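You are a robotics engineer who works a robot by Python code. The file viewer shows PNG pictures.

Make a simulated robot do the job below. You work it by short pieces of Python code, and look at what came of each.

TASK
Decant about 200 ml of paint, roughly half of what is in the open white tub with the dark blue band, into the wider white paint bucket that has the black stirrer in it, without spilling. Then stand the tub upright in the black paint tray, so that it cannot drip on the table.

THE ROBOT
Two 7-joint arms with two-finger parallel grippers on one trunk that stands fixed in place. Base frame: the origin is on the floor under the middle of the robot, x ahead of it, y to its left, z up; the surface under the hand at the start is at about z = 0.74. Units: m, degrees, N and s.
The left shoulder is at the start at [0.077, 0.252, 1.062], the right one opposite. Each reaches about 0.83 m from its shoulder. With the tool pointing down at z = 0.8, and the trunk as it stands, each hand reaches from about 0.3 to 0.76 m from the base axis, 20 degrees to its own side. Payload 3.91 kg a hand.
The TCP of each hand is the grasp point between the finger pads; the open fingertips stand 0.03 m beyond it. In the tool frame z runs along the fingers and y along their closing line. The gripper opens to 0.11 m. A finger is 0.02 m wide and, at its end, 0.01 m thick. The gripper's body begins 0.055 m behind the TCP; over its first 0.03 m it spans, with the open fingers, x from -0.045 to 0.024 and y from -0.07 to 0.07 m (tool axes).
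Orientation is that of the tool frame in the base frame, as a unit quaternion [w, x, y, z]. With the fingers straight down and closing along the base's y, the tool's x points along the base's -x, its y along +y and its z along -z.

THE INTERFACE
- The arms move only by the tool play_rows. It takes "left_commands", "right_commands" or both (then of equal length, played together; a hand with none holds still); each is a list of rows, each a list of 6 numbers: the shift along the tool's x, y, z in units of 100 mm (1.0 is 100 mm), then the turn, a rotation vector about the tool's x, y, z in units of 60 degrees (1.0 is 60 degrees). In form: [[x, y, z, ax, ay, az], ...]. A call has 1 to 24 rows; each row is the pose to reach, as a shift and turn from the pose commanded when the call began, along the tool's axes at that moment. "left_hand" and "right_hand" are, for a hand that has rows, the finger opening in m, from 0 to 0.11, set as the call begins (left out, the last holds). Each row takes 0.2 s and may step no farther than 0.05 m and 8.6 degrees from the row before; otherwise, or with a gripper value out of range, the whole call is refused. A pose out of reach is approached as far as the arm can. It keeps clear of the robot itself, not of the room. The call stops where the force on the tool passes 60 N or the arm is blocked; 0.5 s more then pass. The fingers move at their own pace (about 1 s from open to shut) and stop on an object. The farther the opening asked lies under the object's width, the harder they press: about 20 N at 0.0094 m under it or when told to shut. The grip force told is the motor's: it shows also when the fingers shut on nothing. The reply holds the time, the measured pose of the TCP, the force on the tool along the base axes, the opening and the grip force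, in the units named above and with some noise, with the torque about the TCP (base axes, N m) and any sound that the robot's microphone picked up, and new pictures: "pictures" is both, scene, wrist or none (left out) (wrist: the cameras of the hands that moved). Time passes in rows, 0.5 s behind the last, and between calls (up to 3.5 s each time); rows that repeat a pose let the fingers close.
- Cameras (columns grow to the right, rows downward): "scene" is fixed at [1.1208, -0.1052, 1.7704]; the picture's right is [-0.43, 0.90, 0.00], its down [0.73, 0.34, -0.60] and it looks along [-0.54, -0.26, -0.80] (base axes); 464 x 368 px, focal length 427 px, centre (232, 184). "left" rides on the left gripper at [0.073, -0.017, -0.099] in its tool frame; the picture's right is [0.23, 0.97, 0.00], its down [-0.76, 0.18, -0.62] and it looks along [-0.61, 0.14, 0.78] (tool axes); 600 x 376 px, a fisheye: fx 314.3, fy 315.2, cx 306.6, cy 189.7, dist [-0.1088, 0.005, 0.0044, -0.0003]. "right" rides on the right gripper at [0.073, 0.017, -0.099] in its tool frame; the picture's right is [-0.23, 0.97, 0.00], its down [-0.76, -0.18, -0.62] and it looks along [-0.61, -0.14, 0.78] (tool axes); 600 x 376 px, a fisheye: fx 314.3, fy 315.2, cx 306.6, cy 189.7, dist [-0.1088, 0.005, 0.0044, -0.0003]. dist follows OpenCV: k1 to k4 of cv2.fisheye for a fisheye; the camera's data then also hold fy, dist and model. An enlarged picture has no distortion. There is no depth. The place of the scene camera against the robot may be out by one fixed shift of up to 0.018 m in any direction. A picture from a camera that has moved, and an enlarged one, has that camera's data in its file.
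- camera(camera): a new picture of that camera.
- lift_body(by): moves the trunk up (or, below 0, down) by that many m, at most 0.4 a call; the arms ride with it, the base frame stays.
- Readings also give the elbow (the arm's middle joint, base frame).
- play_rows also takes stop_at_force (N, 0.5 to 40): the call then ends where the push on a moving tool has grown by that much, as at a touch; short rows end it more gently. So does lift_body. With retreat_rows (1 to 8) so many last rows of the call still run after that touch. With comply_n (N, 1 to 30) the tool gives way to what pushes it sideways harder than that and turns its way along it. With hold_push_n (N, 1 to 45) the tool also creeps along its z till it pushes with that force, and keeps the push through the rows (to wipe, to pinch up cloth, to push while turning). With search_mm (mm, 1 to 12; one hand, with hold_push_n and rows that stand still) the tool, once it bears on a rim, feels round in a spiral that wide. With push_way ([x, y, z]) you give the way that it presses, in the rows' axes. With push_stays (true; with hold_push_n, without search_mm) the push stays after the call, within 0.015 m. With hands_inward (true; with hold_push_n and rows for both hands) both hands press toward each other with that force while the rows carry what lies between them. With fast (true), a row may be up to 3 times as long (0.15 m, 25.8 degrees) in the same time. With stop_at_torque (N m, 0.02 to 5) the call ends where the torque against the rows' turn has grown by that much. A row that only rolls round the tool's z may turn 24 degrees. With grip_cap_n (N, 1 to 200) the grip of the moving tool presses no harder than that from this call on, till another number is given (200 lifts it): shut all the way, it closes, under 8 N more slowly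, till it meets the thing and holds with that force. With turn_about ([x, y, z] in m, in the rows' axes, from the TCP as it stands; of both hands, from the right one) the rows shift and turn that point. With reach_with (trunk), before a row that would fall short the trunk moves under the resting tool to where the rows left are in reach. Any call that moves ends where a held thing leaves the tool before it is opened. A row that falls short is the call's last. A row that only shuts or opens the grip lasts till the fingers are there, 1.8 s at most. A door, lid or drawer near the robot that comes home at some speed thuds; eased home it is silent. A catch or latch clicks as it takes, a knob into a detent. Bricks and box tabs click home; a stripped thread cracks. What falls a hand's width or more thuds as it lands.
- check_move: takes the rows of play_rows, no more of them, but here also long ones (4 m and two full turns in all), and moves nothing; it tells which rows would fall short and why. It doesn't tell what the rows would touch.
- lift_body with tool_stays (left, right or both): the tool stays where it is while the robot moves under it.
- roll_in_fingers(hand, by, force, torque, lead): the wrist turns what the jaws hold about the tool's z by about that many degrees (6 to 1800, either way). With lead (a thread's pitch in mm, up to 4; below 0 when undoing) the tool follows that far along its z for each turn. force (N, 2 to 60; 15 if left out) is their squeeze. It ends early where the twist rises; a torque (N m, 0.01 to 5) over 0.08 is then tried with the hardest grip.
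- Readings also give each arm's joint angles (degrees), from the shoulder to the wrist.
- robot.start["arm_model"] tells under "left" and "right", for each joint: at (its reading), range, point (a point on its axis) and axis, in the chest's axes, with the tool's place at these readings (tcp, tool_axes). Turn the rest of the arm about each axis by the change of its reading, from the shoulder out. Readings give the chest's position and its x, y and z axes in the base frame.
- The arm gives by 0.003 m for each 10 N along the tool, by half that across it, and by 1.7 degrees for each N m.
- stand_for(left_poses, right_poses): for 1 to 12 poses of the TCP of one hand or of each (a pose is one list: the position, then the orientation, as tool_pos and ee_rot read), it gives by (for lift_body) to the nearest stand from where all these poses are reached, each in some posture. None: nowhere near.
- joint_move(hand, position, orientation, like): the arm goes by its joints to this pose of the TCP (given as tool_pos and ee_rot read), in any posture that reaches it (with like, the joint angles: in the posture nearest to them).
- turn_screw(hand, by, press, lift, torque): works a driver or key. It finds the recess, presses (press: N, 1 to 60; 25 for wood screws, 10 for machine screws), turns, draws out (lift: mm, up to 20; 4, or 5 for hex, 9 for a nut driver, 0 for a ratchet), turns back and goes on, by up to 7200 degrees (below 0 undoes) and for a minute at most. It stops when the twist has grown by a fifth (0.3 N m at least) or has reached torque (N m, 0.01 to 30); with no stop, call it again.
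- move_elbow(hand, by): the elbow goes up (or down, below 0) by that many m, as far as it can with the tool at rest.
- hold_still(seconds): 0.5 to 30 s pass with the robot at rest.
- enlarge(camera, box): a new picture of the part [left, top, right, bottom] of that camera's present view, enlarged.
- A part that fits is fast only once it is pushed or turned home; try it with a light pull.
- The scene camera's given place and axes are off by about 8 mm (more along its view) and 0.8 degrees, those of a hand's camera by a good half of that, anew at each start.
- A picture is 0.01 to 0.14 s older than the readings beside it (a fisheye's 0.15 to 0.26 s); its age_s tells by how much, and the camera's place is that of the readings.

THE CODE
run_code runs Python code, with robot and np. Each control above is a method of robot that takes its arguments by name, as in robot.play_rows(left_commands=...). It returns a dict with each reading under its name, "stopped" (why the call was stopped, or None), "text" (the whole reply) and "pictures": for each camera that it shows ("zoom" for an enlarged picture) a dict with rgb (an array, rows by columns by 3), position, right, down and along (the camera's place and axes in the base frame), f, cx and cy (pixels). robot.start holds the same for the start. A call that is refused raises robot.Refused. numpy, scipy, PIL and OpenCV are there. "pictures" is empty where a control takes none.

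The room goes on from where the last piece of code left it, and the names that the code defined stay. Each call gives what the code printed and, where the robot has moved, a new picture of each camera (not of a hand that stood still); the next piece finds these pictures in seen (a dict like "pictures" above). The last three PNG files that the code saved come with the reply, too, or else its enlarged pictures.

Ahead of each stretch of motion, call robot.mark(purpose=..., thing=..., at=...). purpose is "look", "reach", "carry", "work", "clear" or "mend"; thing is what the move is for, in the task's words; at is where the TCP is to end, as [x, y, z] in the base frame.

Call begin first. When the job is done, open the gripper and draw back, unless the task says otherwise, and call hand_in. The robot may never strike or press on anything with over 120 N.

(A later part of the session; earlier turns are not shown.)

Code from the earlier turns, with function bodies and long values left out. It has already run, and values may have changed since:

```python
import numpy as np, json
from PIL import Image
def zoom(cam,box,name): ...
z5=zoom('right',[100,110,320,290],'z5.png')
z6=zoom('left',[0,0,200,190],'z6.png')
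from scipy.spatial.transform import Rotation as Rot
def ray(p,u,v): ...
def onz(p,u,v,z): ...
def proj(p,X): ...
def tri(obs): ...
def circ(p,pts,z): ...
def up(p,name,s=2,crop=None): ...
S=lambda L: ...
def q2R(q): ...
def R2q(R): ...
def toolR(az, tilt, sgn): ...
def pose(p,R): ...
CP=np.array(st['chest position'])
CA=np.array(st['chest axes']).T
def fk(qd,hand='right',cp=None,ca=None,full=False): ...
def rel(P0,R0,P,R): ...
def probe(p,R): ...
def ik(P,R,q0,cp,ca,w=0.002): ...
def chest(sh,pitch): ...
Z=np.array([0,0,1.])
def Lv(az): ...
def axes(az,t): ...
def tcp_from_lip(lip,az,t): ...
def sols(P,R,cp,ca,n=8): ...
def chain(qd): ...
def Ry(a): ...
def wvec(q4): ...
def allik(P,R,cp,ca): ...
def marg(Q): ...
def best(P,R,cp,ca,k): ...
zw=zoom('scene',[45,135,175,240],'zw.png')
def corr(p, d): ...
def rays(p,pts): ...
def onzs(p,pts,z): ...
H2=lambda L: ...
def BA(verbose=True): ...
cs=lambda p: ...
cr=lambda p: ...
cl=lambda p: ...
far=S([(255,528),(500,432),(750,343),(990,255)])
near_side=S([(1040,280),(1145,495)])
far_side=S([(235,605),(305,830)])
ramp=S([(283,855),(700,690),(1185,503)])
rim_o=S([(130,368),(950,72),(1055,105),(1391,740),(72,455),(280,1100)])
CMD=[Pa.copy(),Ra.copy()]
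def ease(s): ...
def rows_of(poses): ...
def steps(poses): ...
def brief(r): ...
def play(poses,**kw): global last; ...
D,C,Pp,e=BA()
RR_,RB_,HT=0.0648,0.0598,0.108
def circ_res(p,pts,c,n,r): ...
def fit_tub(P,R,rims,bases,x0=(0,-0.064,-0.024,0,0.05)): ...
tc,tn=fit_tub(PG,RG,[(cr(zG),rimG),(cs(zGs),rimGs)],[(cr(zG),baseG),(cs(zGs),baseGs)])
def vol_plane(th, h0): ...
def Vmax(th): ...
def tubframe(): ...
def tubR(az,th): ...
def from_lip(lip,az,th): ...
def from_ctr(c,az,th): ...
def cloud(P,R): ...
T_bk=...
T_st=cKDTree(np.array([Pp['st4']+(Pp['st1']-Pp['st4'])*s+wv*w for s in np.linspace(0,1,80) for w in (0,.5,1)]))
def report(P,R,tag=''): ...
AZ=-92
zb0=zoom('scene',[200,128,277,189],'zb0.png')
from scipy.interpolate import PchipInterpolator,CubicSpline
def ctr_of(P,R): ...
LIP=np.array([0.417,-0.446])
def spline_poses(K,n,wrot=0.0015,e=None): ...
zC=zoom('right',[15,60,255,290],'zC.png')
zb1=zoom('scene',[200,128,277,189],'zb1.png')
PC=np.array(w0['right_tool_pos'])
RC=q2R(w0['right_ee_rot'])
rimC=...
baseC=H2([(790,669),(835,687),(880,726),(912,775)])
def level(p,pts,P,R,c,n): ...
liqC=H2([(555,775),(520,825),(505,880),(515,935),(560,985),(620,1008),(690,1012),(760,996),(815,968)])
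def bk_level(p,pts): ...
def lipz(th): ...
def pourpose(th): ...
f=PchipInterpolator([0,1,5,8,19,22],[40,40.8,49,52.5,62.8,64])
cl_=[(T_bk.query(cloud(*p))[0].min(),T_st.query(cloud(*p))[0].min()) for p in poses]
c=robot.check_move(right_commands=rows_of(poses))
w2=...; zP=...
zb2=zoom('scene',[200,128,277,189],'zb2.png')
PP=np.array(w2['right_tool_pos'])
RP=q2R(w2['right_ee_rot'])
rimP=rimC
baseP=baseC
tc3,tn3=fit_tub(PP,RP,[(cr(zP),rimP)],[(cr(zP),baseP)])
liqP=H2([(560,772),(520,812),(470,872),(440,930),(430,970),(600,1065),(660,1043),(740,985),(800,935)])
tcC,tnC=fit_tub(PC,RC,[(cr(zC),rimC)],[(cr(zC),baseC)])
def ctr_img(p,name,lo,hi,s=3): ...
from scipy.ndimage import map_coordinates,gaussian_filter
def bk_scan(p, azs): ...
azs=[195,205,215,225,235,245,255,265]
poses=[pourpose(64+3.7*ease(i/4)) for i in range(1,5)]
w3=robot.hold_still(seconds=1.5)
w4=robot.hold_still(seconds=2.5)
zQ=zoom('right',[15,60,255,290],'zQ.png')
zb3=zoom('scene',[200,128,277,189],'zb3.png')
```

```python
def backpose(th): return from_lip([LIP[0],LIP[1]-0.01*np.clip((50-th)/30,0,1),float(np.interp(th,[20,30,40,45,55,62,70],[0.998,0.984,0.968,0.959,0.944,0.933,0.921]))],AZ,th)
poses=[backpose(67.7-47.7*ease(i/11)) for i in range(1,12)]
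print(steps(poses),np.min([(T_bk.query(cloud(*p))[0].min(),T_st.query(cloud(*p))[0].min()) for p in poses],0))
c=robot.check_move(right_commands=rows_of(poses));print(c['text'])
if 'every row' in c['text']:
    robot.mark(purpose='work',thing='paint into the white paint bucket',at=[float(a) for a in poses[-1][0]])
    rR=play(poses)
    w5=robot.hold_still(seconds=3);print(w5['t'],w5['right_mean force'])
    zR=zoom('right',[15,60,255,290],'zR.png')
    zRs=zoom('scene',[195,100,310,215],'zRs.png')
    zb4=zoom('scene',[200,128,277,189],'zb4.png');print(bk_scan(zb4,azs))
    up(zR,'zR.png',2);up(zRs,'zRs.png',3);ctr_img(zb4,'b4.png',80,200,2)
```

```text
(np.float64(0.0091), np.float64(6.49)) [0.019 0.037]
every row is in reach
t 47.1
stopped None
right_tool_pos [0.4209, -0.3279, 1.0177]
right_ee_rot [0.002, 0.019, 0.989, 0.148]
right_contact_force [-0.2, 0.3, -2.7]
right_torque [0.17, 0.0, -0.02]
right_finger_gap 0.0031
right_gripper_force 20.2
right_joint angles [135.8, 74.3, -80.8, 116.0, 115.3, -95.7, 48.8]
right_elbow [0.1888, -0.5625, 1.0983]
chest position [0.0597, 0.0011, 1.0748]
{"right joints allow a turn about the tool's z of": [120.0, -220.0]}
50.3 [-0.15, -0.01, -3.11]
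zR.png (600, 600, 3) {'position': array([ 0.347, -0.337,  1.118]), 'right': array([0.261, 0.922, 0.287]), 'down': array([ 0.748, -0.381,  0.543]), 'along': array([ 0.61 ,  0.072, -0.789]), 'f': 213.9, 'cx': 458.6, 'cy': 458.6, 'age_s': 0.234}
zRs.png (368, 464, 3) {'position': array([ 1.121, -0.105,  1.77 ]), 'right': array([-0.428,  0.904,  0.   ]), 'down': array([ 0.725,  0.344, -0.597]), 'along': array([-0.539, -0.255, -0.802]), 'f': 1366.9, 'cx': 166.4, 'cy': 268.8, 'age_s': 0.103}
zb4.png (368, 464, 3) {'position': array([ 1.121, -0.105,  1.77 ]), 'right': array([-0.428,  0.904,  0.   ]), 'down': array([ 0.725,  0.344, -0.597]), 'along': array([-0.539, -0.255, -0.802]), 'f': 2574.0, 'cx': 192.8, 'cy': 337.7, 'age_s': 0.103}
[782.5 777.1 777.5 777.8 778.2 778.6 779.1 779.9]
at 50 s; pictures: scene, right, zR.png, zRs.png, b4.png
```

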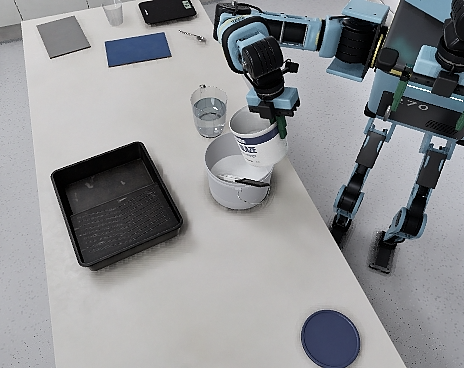

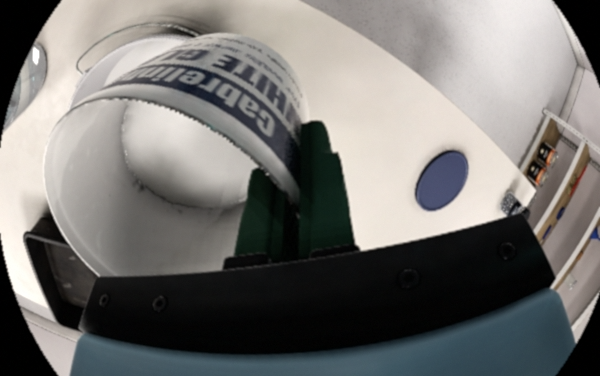

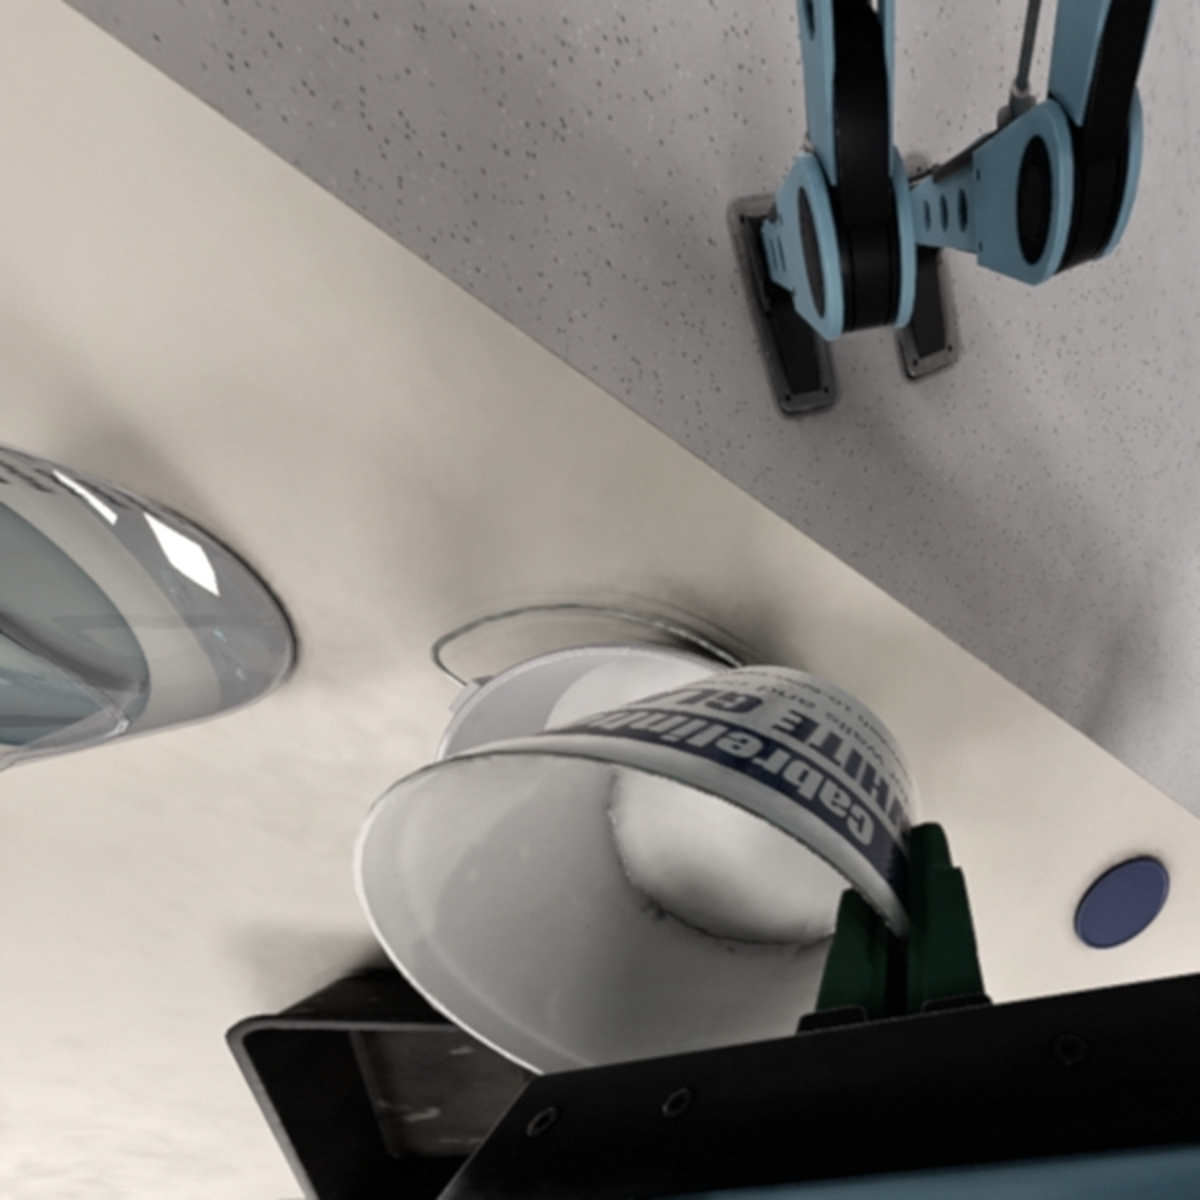

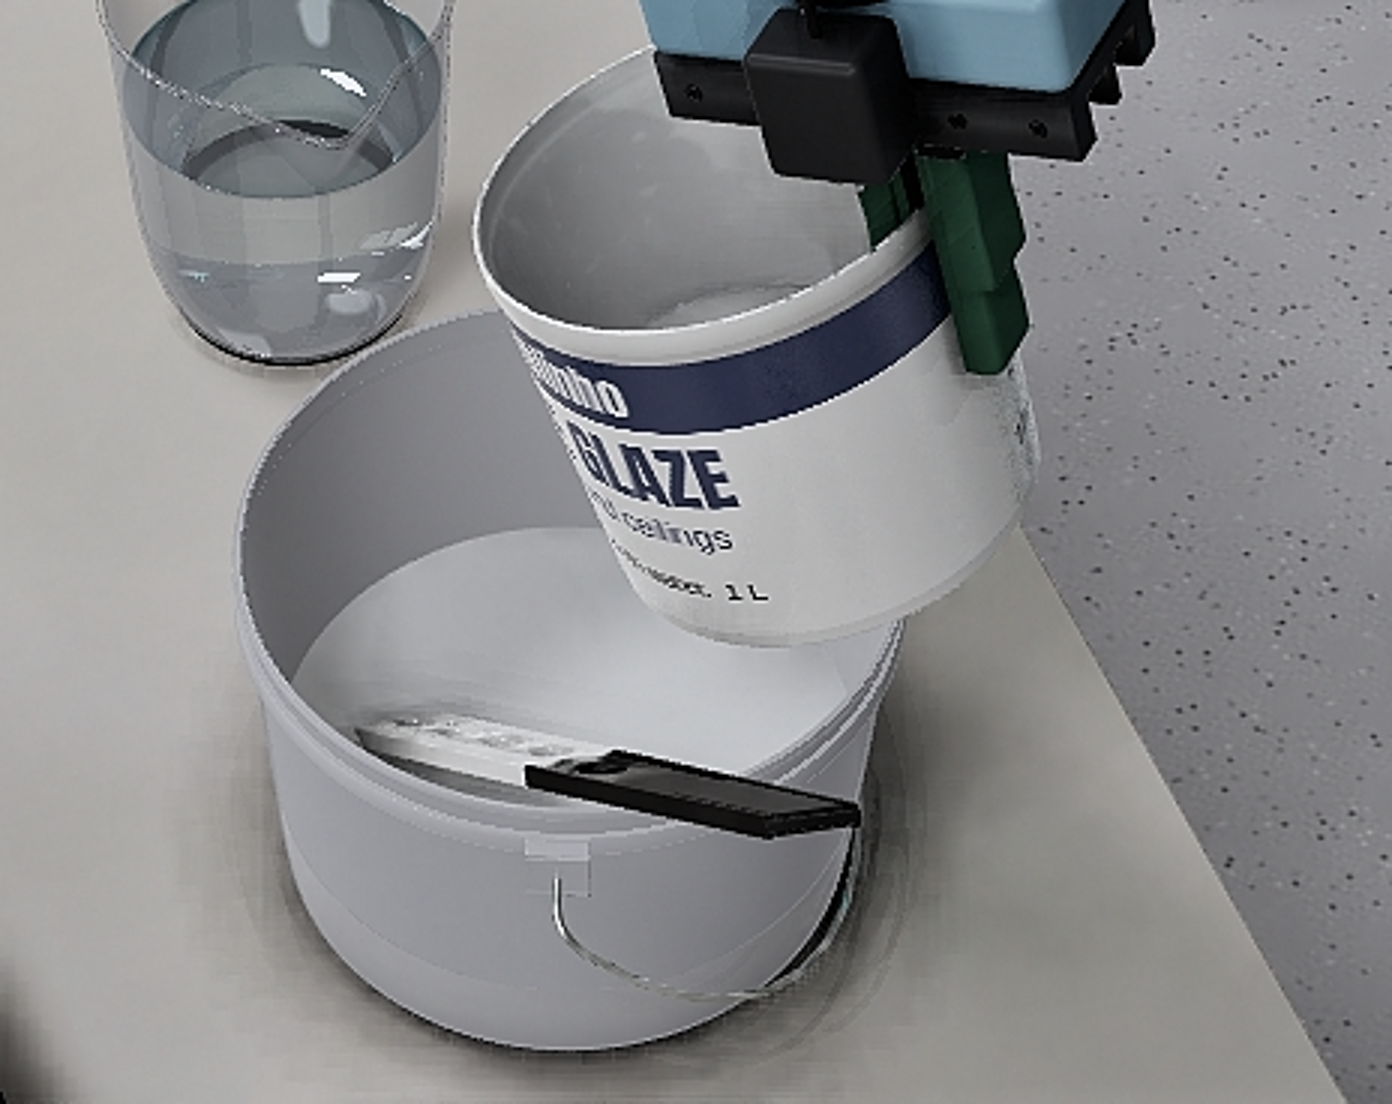

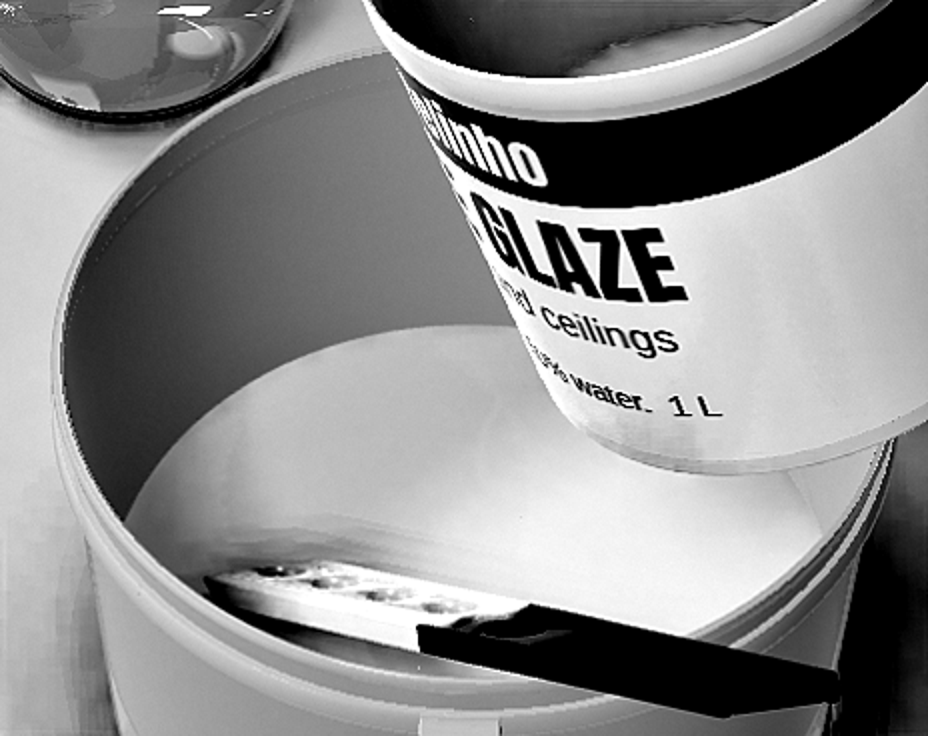

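```python
zT=zoom('right',[15,205,105,335],'zT.png')
def bright(p,name,s=2,g=0.5):
    im=np.clip((p['rgb']/255.)**g*330,0,255).astype(np.uint8);Image.fromarray(im).resize((im.shape[1]*s,im.shape[0]*s),Image.BICUBIC).save(name)
bright(zT,'zT.png')
zwc=cs(zw)
A_=np.array([np.cos(np.radians(-37.2)),np.sin(np.radians(-37.2)),0]);B_=np.array([-A_[1],A_[0],0])
ab=lambda X:np.round(np.c_[np.atleast_2d(X)@A_,np.atleast_2d(X)@B_]*1000,1).tolist()
print('floor far',ab(onzs(zwc,far,0.744)));print('near side',ab(onzs(zwc,near_side,0.744)));print('far side',ab(onzs(zwc,far_side,0.744)))
for z in (0.757,0.762,0.767): print(z,'ramp',ab(onzs(zwc,ramp,z)),ab(onzs(cl(z6),[(40+478/3,300+630/3),(40+562/3,300+395/3)],z)),ab(onzs(cr(z5),[(110+560/3,130+795/3),(110+690/3,130+345/3)],z)))
print('step foot',ab(onzs(cl(z6),[(40+478/3,300+590/3),(40+545/3,300+385/3)],0.744)),'floor far',ab(onzs(cl(z6),[(40+255/3,300+450/3),(40+285/3,300+205/3)],0.744)),ab(onzs(cr(z5),[(110+245/3,130+175/3),(110+222/3,130+440/3)],0.744)))
print('rim outer',ab(onzs(zwc,rim_o,0.799)))
print('R floor far',ab(onzs(cr(zR),H2([(358,1035),(392,1150)]),0.744)))
```

```text
zT.png (600, 600, 3) {'position': array([ 0.347, -0.337,  1.118]), 'right': array([0.261, 0.922, 0.287]), 'down': array([ 0.748, -0.381,  0.543]), 'along': array([ 0.61 ,  0.072, -0.789]), 'f': 287.9, 'cx': 617.3, 'cy': -17.7, 'age_s': 0.234}
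floor far [[1054.2, -308.2], [982.9, -309.8], [908.8, -308.4], [835.2, -307.8]]
near side [[825.4, -291.9], [826.6, -203.2]]
far side [[1066.0, -284.1], [1068.1, -201.4]]
0.757 ramp [[1074.0, -186.2], [959.6, -186.5], [819.4, -185.3]] [[1083.8, -186.5], [862.6, -182.8]] [[1084.2, -181.1], [864.9, -178.4]]
0.762 ramp [[1073.5, -182.3], [959.7, -182.6], [820.2, -181.4]] [[1076.9, -183.3], [857.7, -179.7]] [[1077.6, -180.5], [860.7, -177.9]]
0.767 ramp [[1072.9, -178.5], [959.7, -178.8], [820.9, -177.6]] [[1070.0, -180.2], [852.8, -176.6]] [[1071.0, -180.0], [856.5, -177.4]]
step foot [[1065.0, -200.2], [876.5, -198.6]] floor far [[1057.2, -303.9], [876.7, -304.2]] [[865.9, -307.0], [971.3, -306.8]]
rim outer [[1066.0, -330.0], [829.0, -330.3], [806.5, -304.2], [806.3, -56.8], [1087.2, -307.1], [1088.4, -84.0]]
R floor far [[883.8, -305.2], [1046.6, -307.4]]
at 50 s; pictures: zT.png
```

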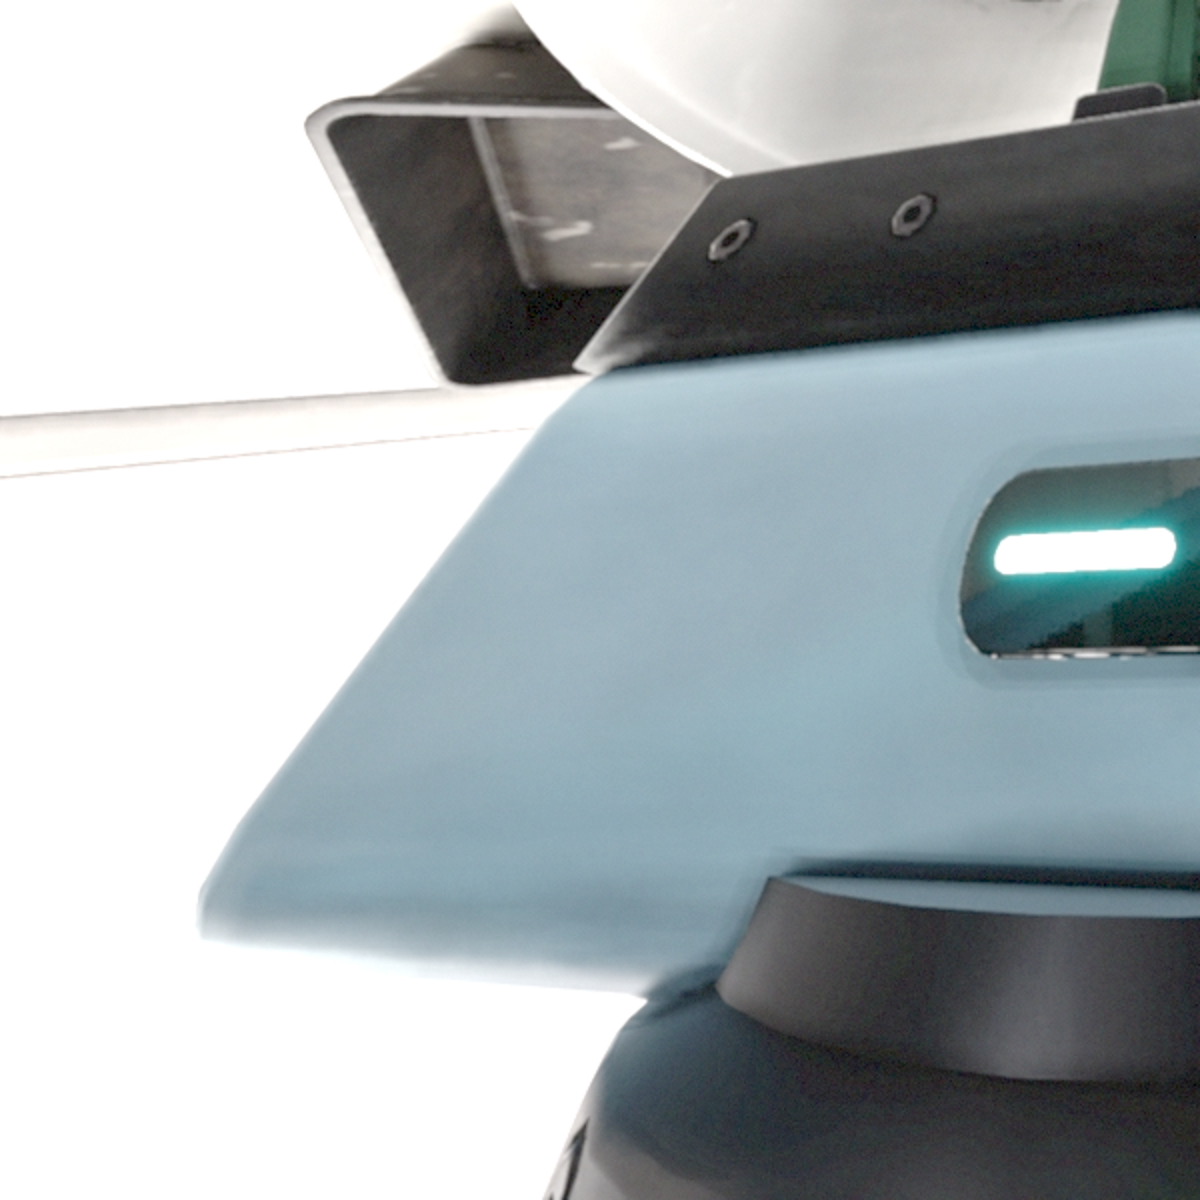

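```python
AZT=-40
ct=0.908*A_-0.248*B_
K=np.array([np.r_[ctr_of(*CMD),AZ,20],[0.445,-0.455,0.972,-80,8],[0.485,-0.56,0.962,-64,1],[0.535,-0.675,0.925,-48,0],[ct[0],ct[1],0.872,AZT,0]],float)
poses=spline_poses(K,18)
print(steps(poses),K[-1])
cl_=np.array([(T_bk.query(cloud(*p))[0].min(),T_st.query(cloud(*p))[0].min(),cloud(*p)[:,2].min()) for p in poses]);print(cl_.min(0))
fin=from_ctr([ct[0],ct[1],0.744+HT/2],AZT,0)
c=robot.check_move(right_commands=rows_of(poses+[fin]));print(c['text'],fin[0],best(*fin,CP,CA,'n-'))
if 'every row' in c['text'] and cl_[:,:2].min()>0.018:
    robot.mark(purpose='carry',thing='open white tub with the dark blue band',at=[float(a) for a in fin[0]])
    rH=play(poses)
    zH=zoom('right',[200,0,460,250],'zH.png');bright(zH,'zH.png',2,0.6)
    zHs=zoom('scene',[45,105,185,240],'zHs.png');bright(zHs,'zHs.png',3,0.7)
```

```text
(np.float64(0.0365), np.float64(5.21)) [  0.573  -0.747   0.872 -40.      0.   ]
[0.034 0.04  0.818]
every row is in reach [ 0.525 -0.706  0.828] m=31 psi=-112 [-136.0,20.0] q=[ 126.   60. -116.   33.  109.  -77.  -79.] el=[ 0.27 -0.53  1.06]
t 55.0
stopped None
right_tool_pos [0.5228, -0.7063, 0.9012]
right_ee_rot [0.012, -0.423, 0.905, -0.025]
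right_contact_force [-0.4, 0.5, -3.3]
right_torque [0.13, 0.13, -0.02]
right_finger_gap 0.0031
right_gripper_force 20.6
right_joint angles [126.5, 62.4, -90.8, 35.2, 88.0, -90.2, -77.4]
right_elbow [0.257, -0.5322, 1.0792]
chest position [0.0602, 0.0002, 1.0731]
{"right joints allow a turn about the tool's z of": [250.0, -90.0]}
zH.png (600, 600, 3) {'position': array([ 0.459, -0.749,  1.   ]), 'right': array([-0.6  ,  0.798, -0.054]), 'down': array([0.599, 0.493, 0.631]), 'along': array([ 0.531,  0.346, -0.774]), 'f': 527.9, 'cx': 232.7, 'cy': 468.4, 'age_s': 0.234}
zHs.png (368, 464, 3) {'position': array([ 1.121, -0.105,  1.77 ]), 'right': array([-0.428,  0.904,  0.   ]), 'down': array([ 0.725,  0.344, -0.597]), 'along': array([-0.539, -0.255, -0.802]), 'f': 1164.4, 'cx': 550.9, 'cy': 215.3, 'age_s': 0.102}
at 56 s; pictures: scene, right, zH.png, zHs.png
```

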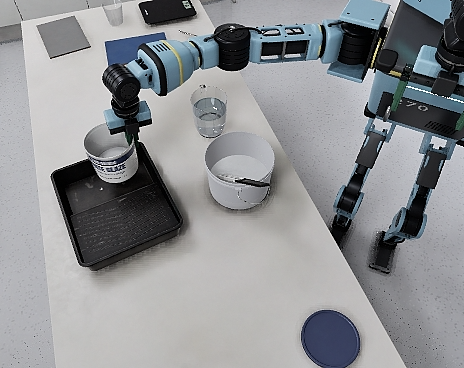

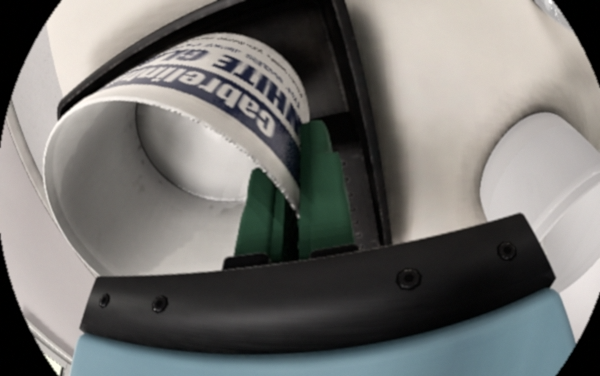

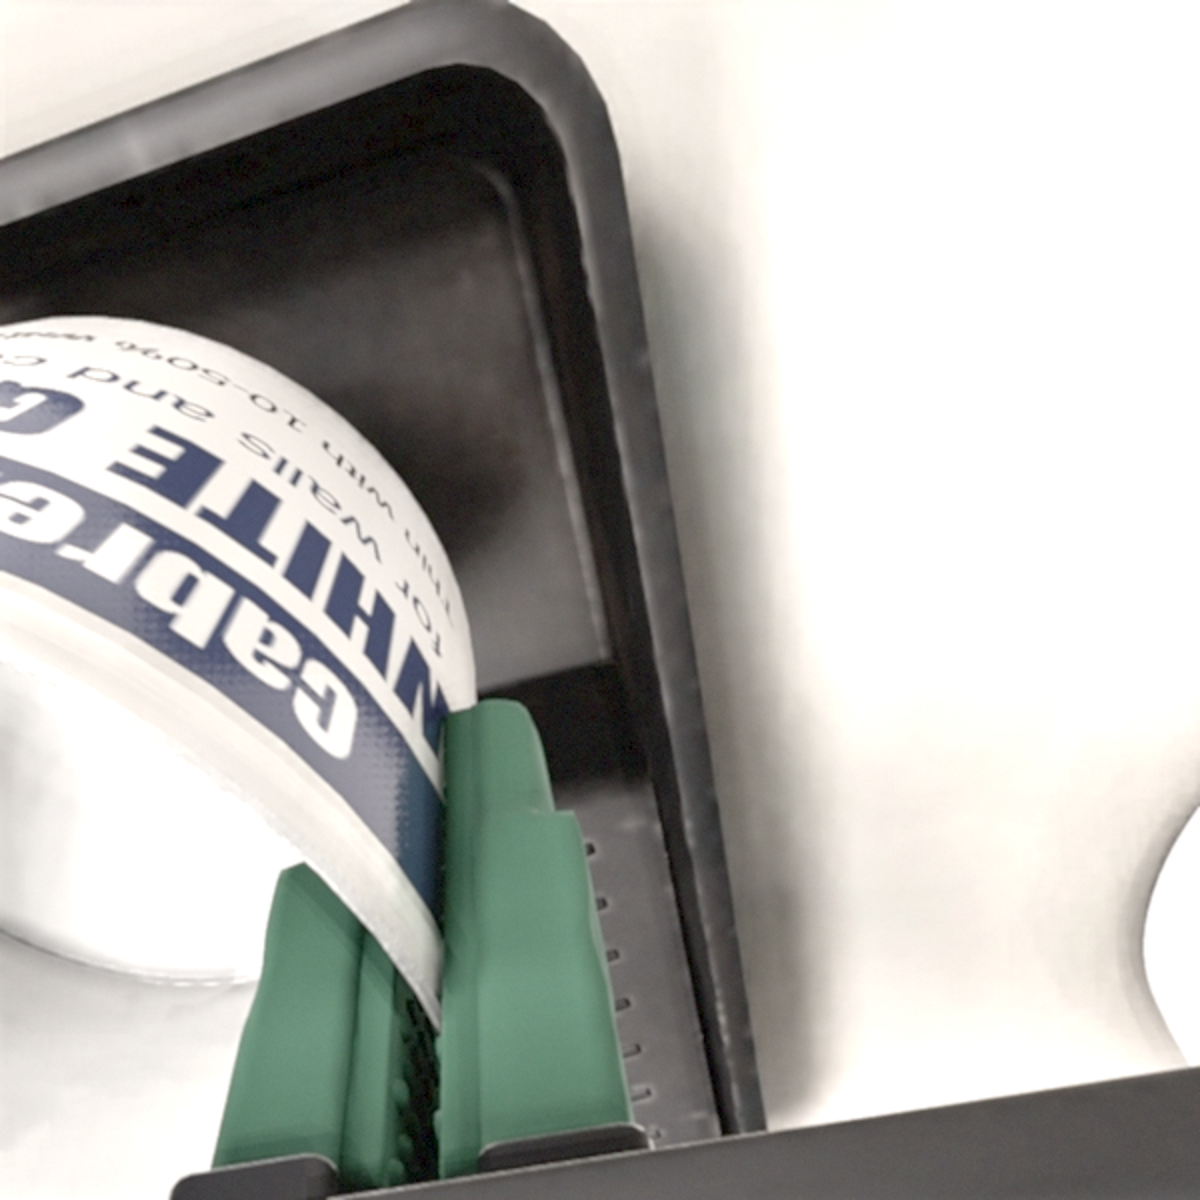

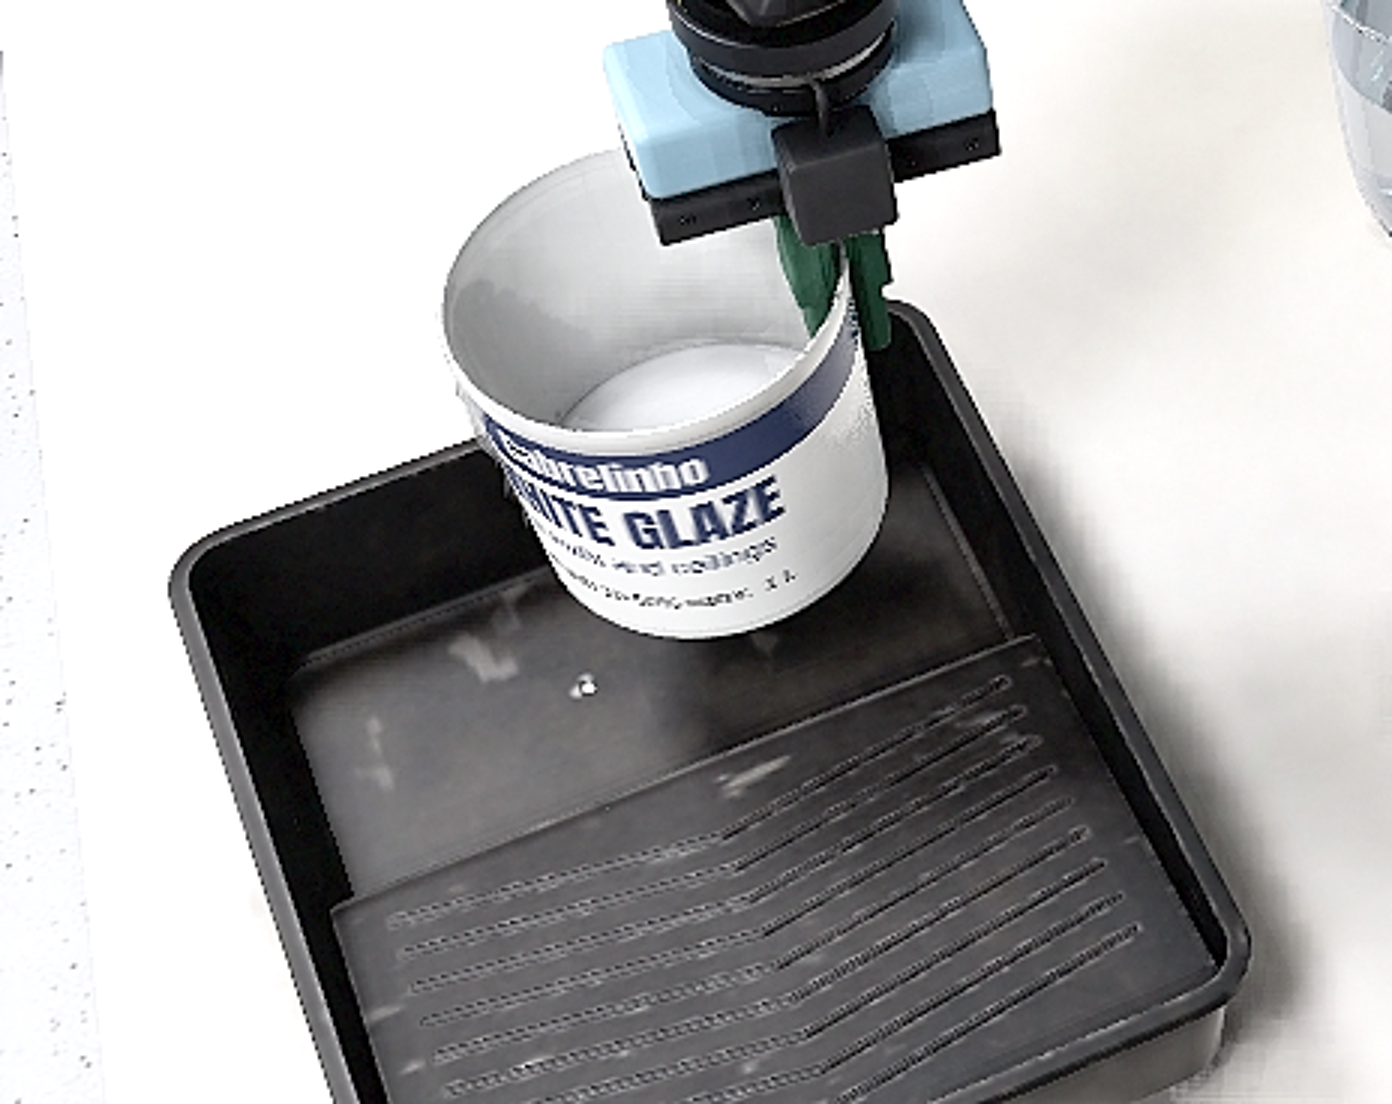

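```python
zHc=cr(zH)
for z in (0.742,0.745): print(z,'foot',ab(onzs(zHc,H2([(480,697),(612,658)]),z)),'floor far',ab(onzs(zHc,H2([(450,160),(300,215)]),z)),'floor near side',ab(onzs(zHc,H2([(520,230),(605,650)]),z)))
for z in (0.76,0.765,0.77): print(z,'top',ab(onzs(zHc,H2([(552,790),(648,772)]),z)))
for z in (0.795,0.80): print(z,'rim in',ab(onzs(zHc,H2([(0,225),(430,72),(570,190),(735,1130)]),z)),'out',ab(onzs(zHc,H2([(0,158),(410,3),(622,170),(765,1128)]),z)))
PH=np.array(rH['right_tool_pos']);RH=q2R(rH['right_ee_rot'])
baseH=H2([(90,316),(200,335),(300,388),(390,470),(450,570),(475,670)])
rimHs=S([(444,315),(470,240),(530,180),(610,150),(470,382),(530,422),(620,433),(720,412),(800,360),(840,290)])
baseHs=S([(560,590),(620,626),(700,638),(790,617),(855,570),(886,505)])
tcH,tnH=fit_tub(PH,RH,[(cs(zHs),rimHs)],[(zHc,baseH),(cs(zHs),baseHs)])
print('base centre',PH+RH@(tcH-HT*tnH),ab(PH+RH@(tcH-HT*tnH)),'model',ab(PH+RH@(tc-HT*tn)))
zH2=zoom('right',[295,70,385,160],'zH2.png');bright(zH2,'zH2.png',2,0.45)
zH3=zoom('right',[180,0,360,70],'zH3.png');bright(zH3,'zH3.png',2,0.4)
```

```text
0.742 foot [[859.8, -196.8], [824.6, -198.5]] floor far [[834.8, -307.1], [866.2, -306.9]] floor near side [[824.6, -292.4], [825.9, -201.1]]
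0.745 foot [[859.3, -198.2], [824.6, -199.9]] floor far [[834.6, -307.1], [865.6, -307.0]] floor near side [[824.5, -292.6], [825.8, -202.4]]
0.76 top [[845.9, -175.5], [821.4, -174.5]]
0.765 top [[845.3, -178.4], [821.3, -177.4]]
0.77 top [[844.7, -181.4], [821.2, -180.4]]
0.795 rim in [[903.2, -320.6], [831.1, -319.4], [814.5, -299.8], [817.4, -75.4]] out [[898.4, -328.2], [831.5, -327.4], [806.3, -300.1], [809.2, -74.3]]
0.8 rim in [[901.0, -320.4], [830.7, -319.2], [814.5, -300.2], [817.4, -81.4]] out [[896.4, -327.8], [831.2, -327.1], [806.6, -300.5], [809.5, -80.3]]
rim centre (tool, mm) [  1.869 -61.98  -16.886] axis (tool) [ 0.026 -0.039 -0.999] world c [ 0.568 -0.747  0.921] world axis [-0.029 -0.01   1.   ] rms 0.98
base centre [ 0.571 -0.746  0.814] [[906.1, -248.5]] model [[906.3, -249.5]]
zH2.png (600, 600, 3) {'position': array([ 0.459, -0.749,  1.   ]), 'right': array([-0.6  ,  0.798, -0.054]), 'down': array([0.6  , 0.493, 0.631]), 'along': array([ 0.53 ,  0.346, -0.774]), 'f': 1846.5, 'cx': 82.1, 'cy': 774.5, 'age_s': 0.232}
zH3.png (600, 600, 3) {'position': array([ 0.459, -0.749,  1.   ]), 'right': array([-0.6  ,  0.798, -0.054]), 'down': array([0.6  , 0.493, 0.631]), 'along': array([ 0.53 ,  0.346, -0.774]), 'f': 799.4, 'cx': 432.9, 'cy': 786.9, 'age_s': 0.232}
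at 56 s; pictures: zH2.png, zH3.png
```

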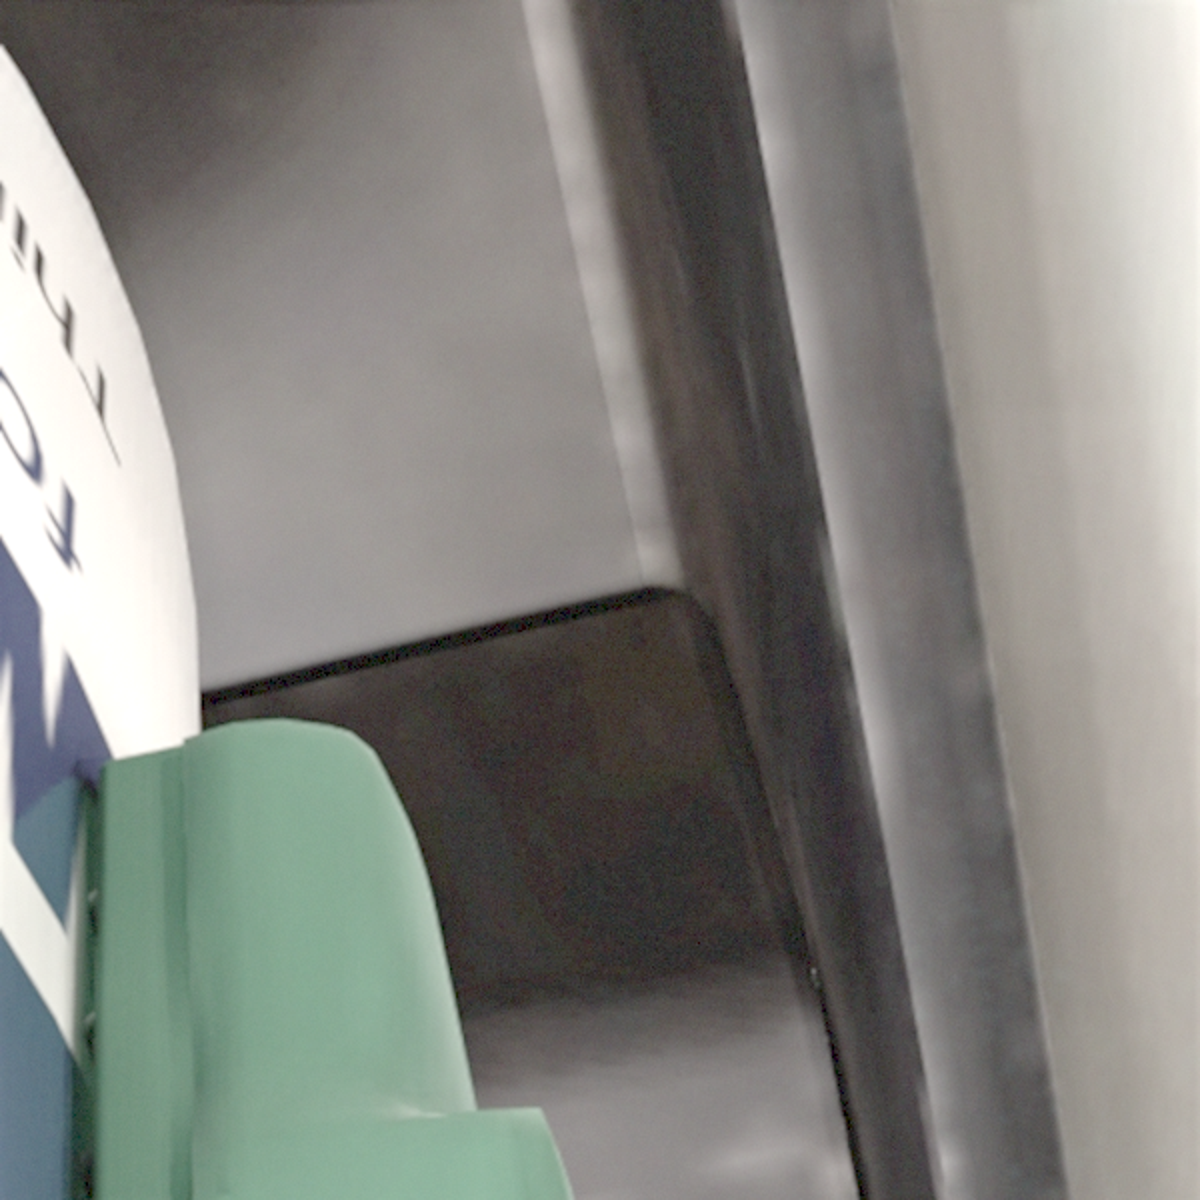

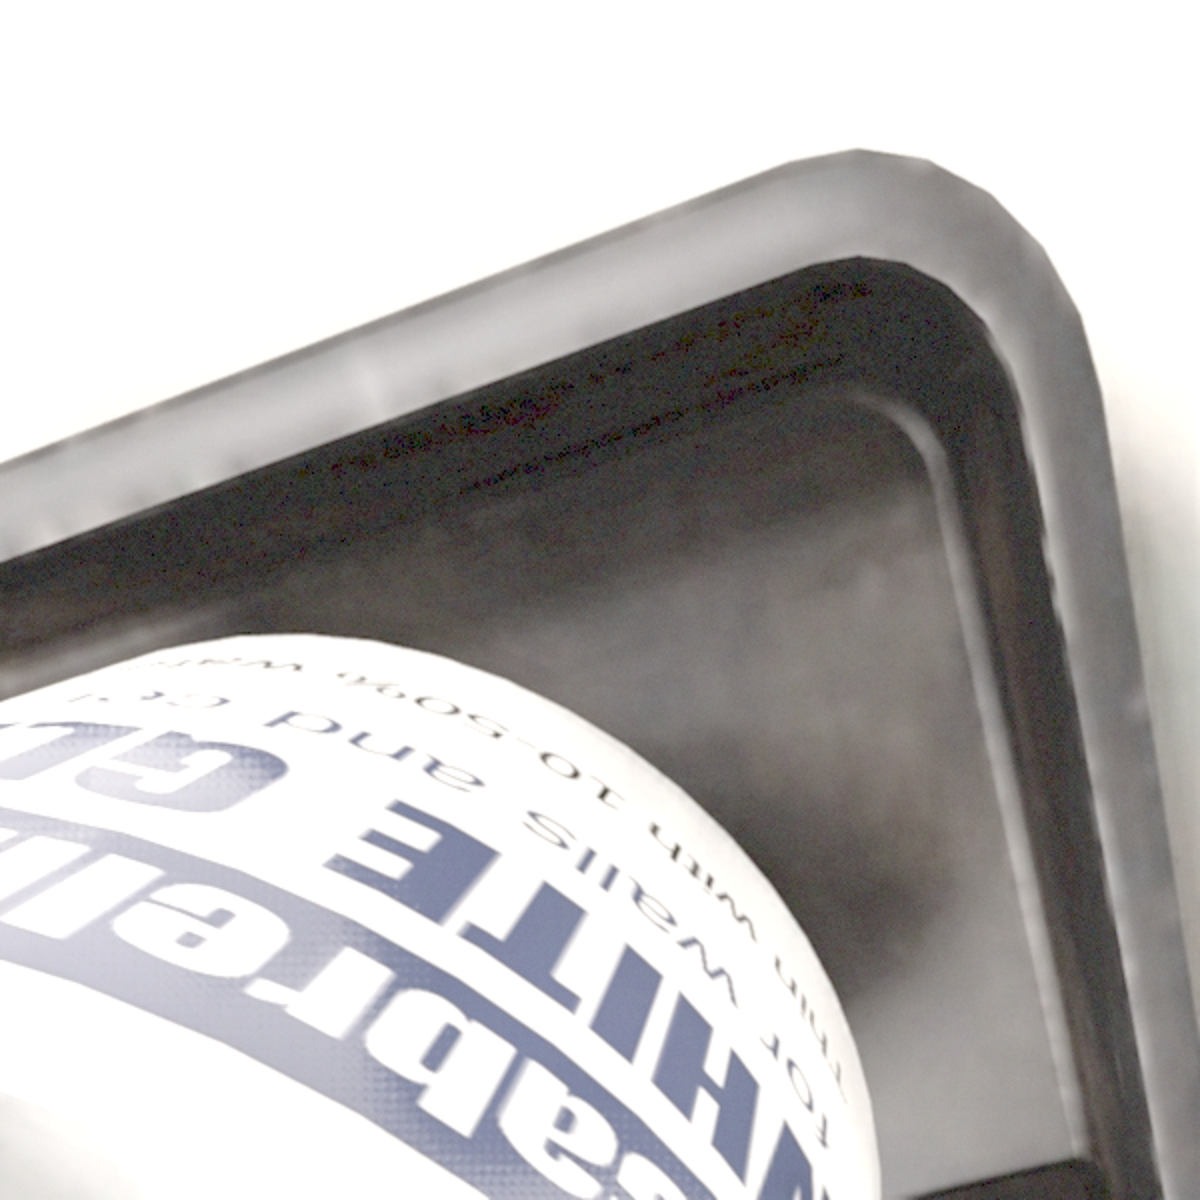

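```python
def place_pose(a,b,z,roll):
    R=Rot.from_rotvec(A_*np.radians(roll)).as_matrix()@tubR(AZT,0)
    return a*A_+b*B_+z*Z-R@(tc-HT*tn),R
bc=CMD[0]+CMD[1]@(tc-HT*tn);print(ab(bc),bc[2],'measured',(PH+RH@(tc-HT*tn))[2])
poses=[place_pose(0.908,-0.248+0.002*ease(i/6),bc[2]+(0.763-bc[2])*ease(i/6),4*ease(i/6)) for i in range(1,7)]
robot.mark(purpose='carry',thing='open white tub with the dark blue band',at=[float(a) for a in place_pose(0.908,-0.249,0.749,4)[0]])
r=play(poses)
def where(r):
    P=np.array(r['right_tool_pos']);R=q2R(r['right_ee_rot']);b=P+R@(tc-HT*tn);n=R@tn
    print('base',ab(b),round(b[2],4),'lean a,b',np.degrees([n@A_,n@B_]))
where(r)
if r['stopped'] is None and r['right_contact_force'][2]<-2:
    zs=np.linspace(0.763,0.742,15)[1:]
    poses=[place_pose(0.908,float(np.interp(z,[0.751,0.763],[-0.2485,-0.246])),z,4) for z in zs]
    rT=play(poses,stop_at_force=2.5);where(rT);print(rT['text'][:300])
    zU=zoom('right',[150,0,400,240],'zU.png');bright(zU,'zU.png',2,0.6)
    zUs=zoom('scene',[60,115,175,220],'zUs.png');bright(zUs,'zUs.png',3,0.7)
```

```text
[[908.0, -248.3]] 0.8180008194984842 measured 0.8174786114264514
t 57.4
stopped None
right_tool_pos [0.5228, -0.7094, 0.8466]
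right_ee_rot [0.04, -0.423, 0.905, -0.01]
right_contact_force [-0.1, -0.3, -2.6]
right_torque [0.1, 0.12, -0.02]
right_finger_gap 0.0031
right_gripper_force 19.7
right_joint angles [117.7, 62.9, -87.3, 33.2, 93.1, -84.0, -80.0]
right_elbow [0.2567, -0.5361, 1.0482]
chest position [0.0602, 0.0002, 1.0731]
{"right joints allow a turn about the tool's z of": [250.0, -90.0]}
base [[908.1, -246.5]] 0.7628 lean a,b [-0.201 -3.351]
t 59.8
stopped stopped in row 9 (right hand): the force on the tool changed by as much as was asked; the commanded pose now lies on the row's line, as far along as the tool got
right_tool_pos [0.5202, -0.7133, 0.8378]
right_ee_rot [0.043, -0.422, 0.906, -0.01]
right_contact_force [-0.3, -0.9, -1.4]
right_torque [-0.07, 0.15, -0.05]
right_finger_gap 0.0031
right_gripper_force 20.1
right_joint angles [116.2, 62.6, -86.6, 32.1, 93.7, -83.0, -80.9]
right_elbow [0.2564, -0.5331, 1.0447]
chest position [0.0601, 0.0004, 1.0731]
{"right joints allow a turn about the tool's z of": [250.0, -90.0], 'stopped in row 9 (right hand)': "the force on the tool changed by as much as was asked; the commanded pose now lies on the row's line, as far along as the tool got"}
base [[908.6, -250.9]] 0.7542 lean a,b [-0.364 -3.656]
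t: 59.8
left_tool_pos: [0.4307, -0.0374, 1.2106]
left_ee_rot: [0.0, -0.001, 1.0, 0.0]
left_contact_force: [0.0, 0.2, -0.1]
left_torque: [0.02, -0.01, 0.0]
left_finger_gap: 0.1098
left_gripper_force: 0.1
left_joint angles: [159.9, 0.6, -79.7, 66.2, -57.3, 112.4, -104.2]
left_elbow: [0.3369, 0.2229, 1
zU.png (600, 600, 3) {'position': array([ 0.453, -0.758,  0.931]), 'right': array([-0.598,  0.801, -0.035]), 'down': array([0.57 , 0.456, 0.683]), 'along': array([ 0.563,  0.389, -0.729]), 'f': 547.7, 'cx': 392.0, 'cy': 486.6, 'age_s': 0.221}
zUs.png (368, 464, 3) {'position': array([ 1.121, -0.105,  1.77 ]), 'right': array([-0.428,  0.904,  0.   ]), 'down': array([ 0.725,  0.344, -0.597]), 'along': array([-0.539, -0.255, -0.802]), 'f': 1497.1, 'cx': 633.3, 'cy': 241.8, 'age_s': 0.123}
at 60 s; pictures: scene, right, zU.png, zUs.png
```

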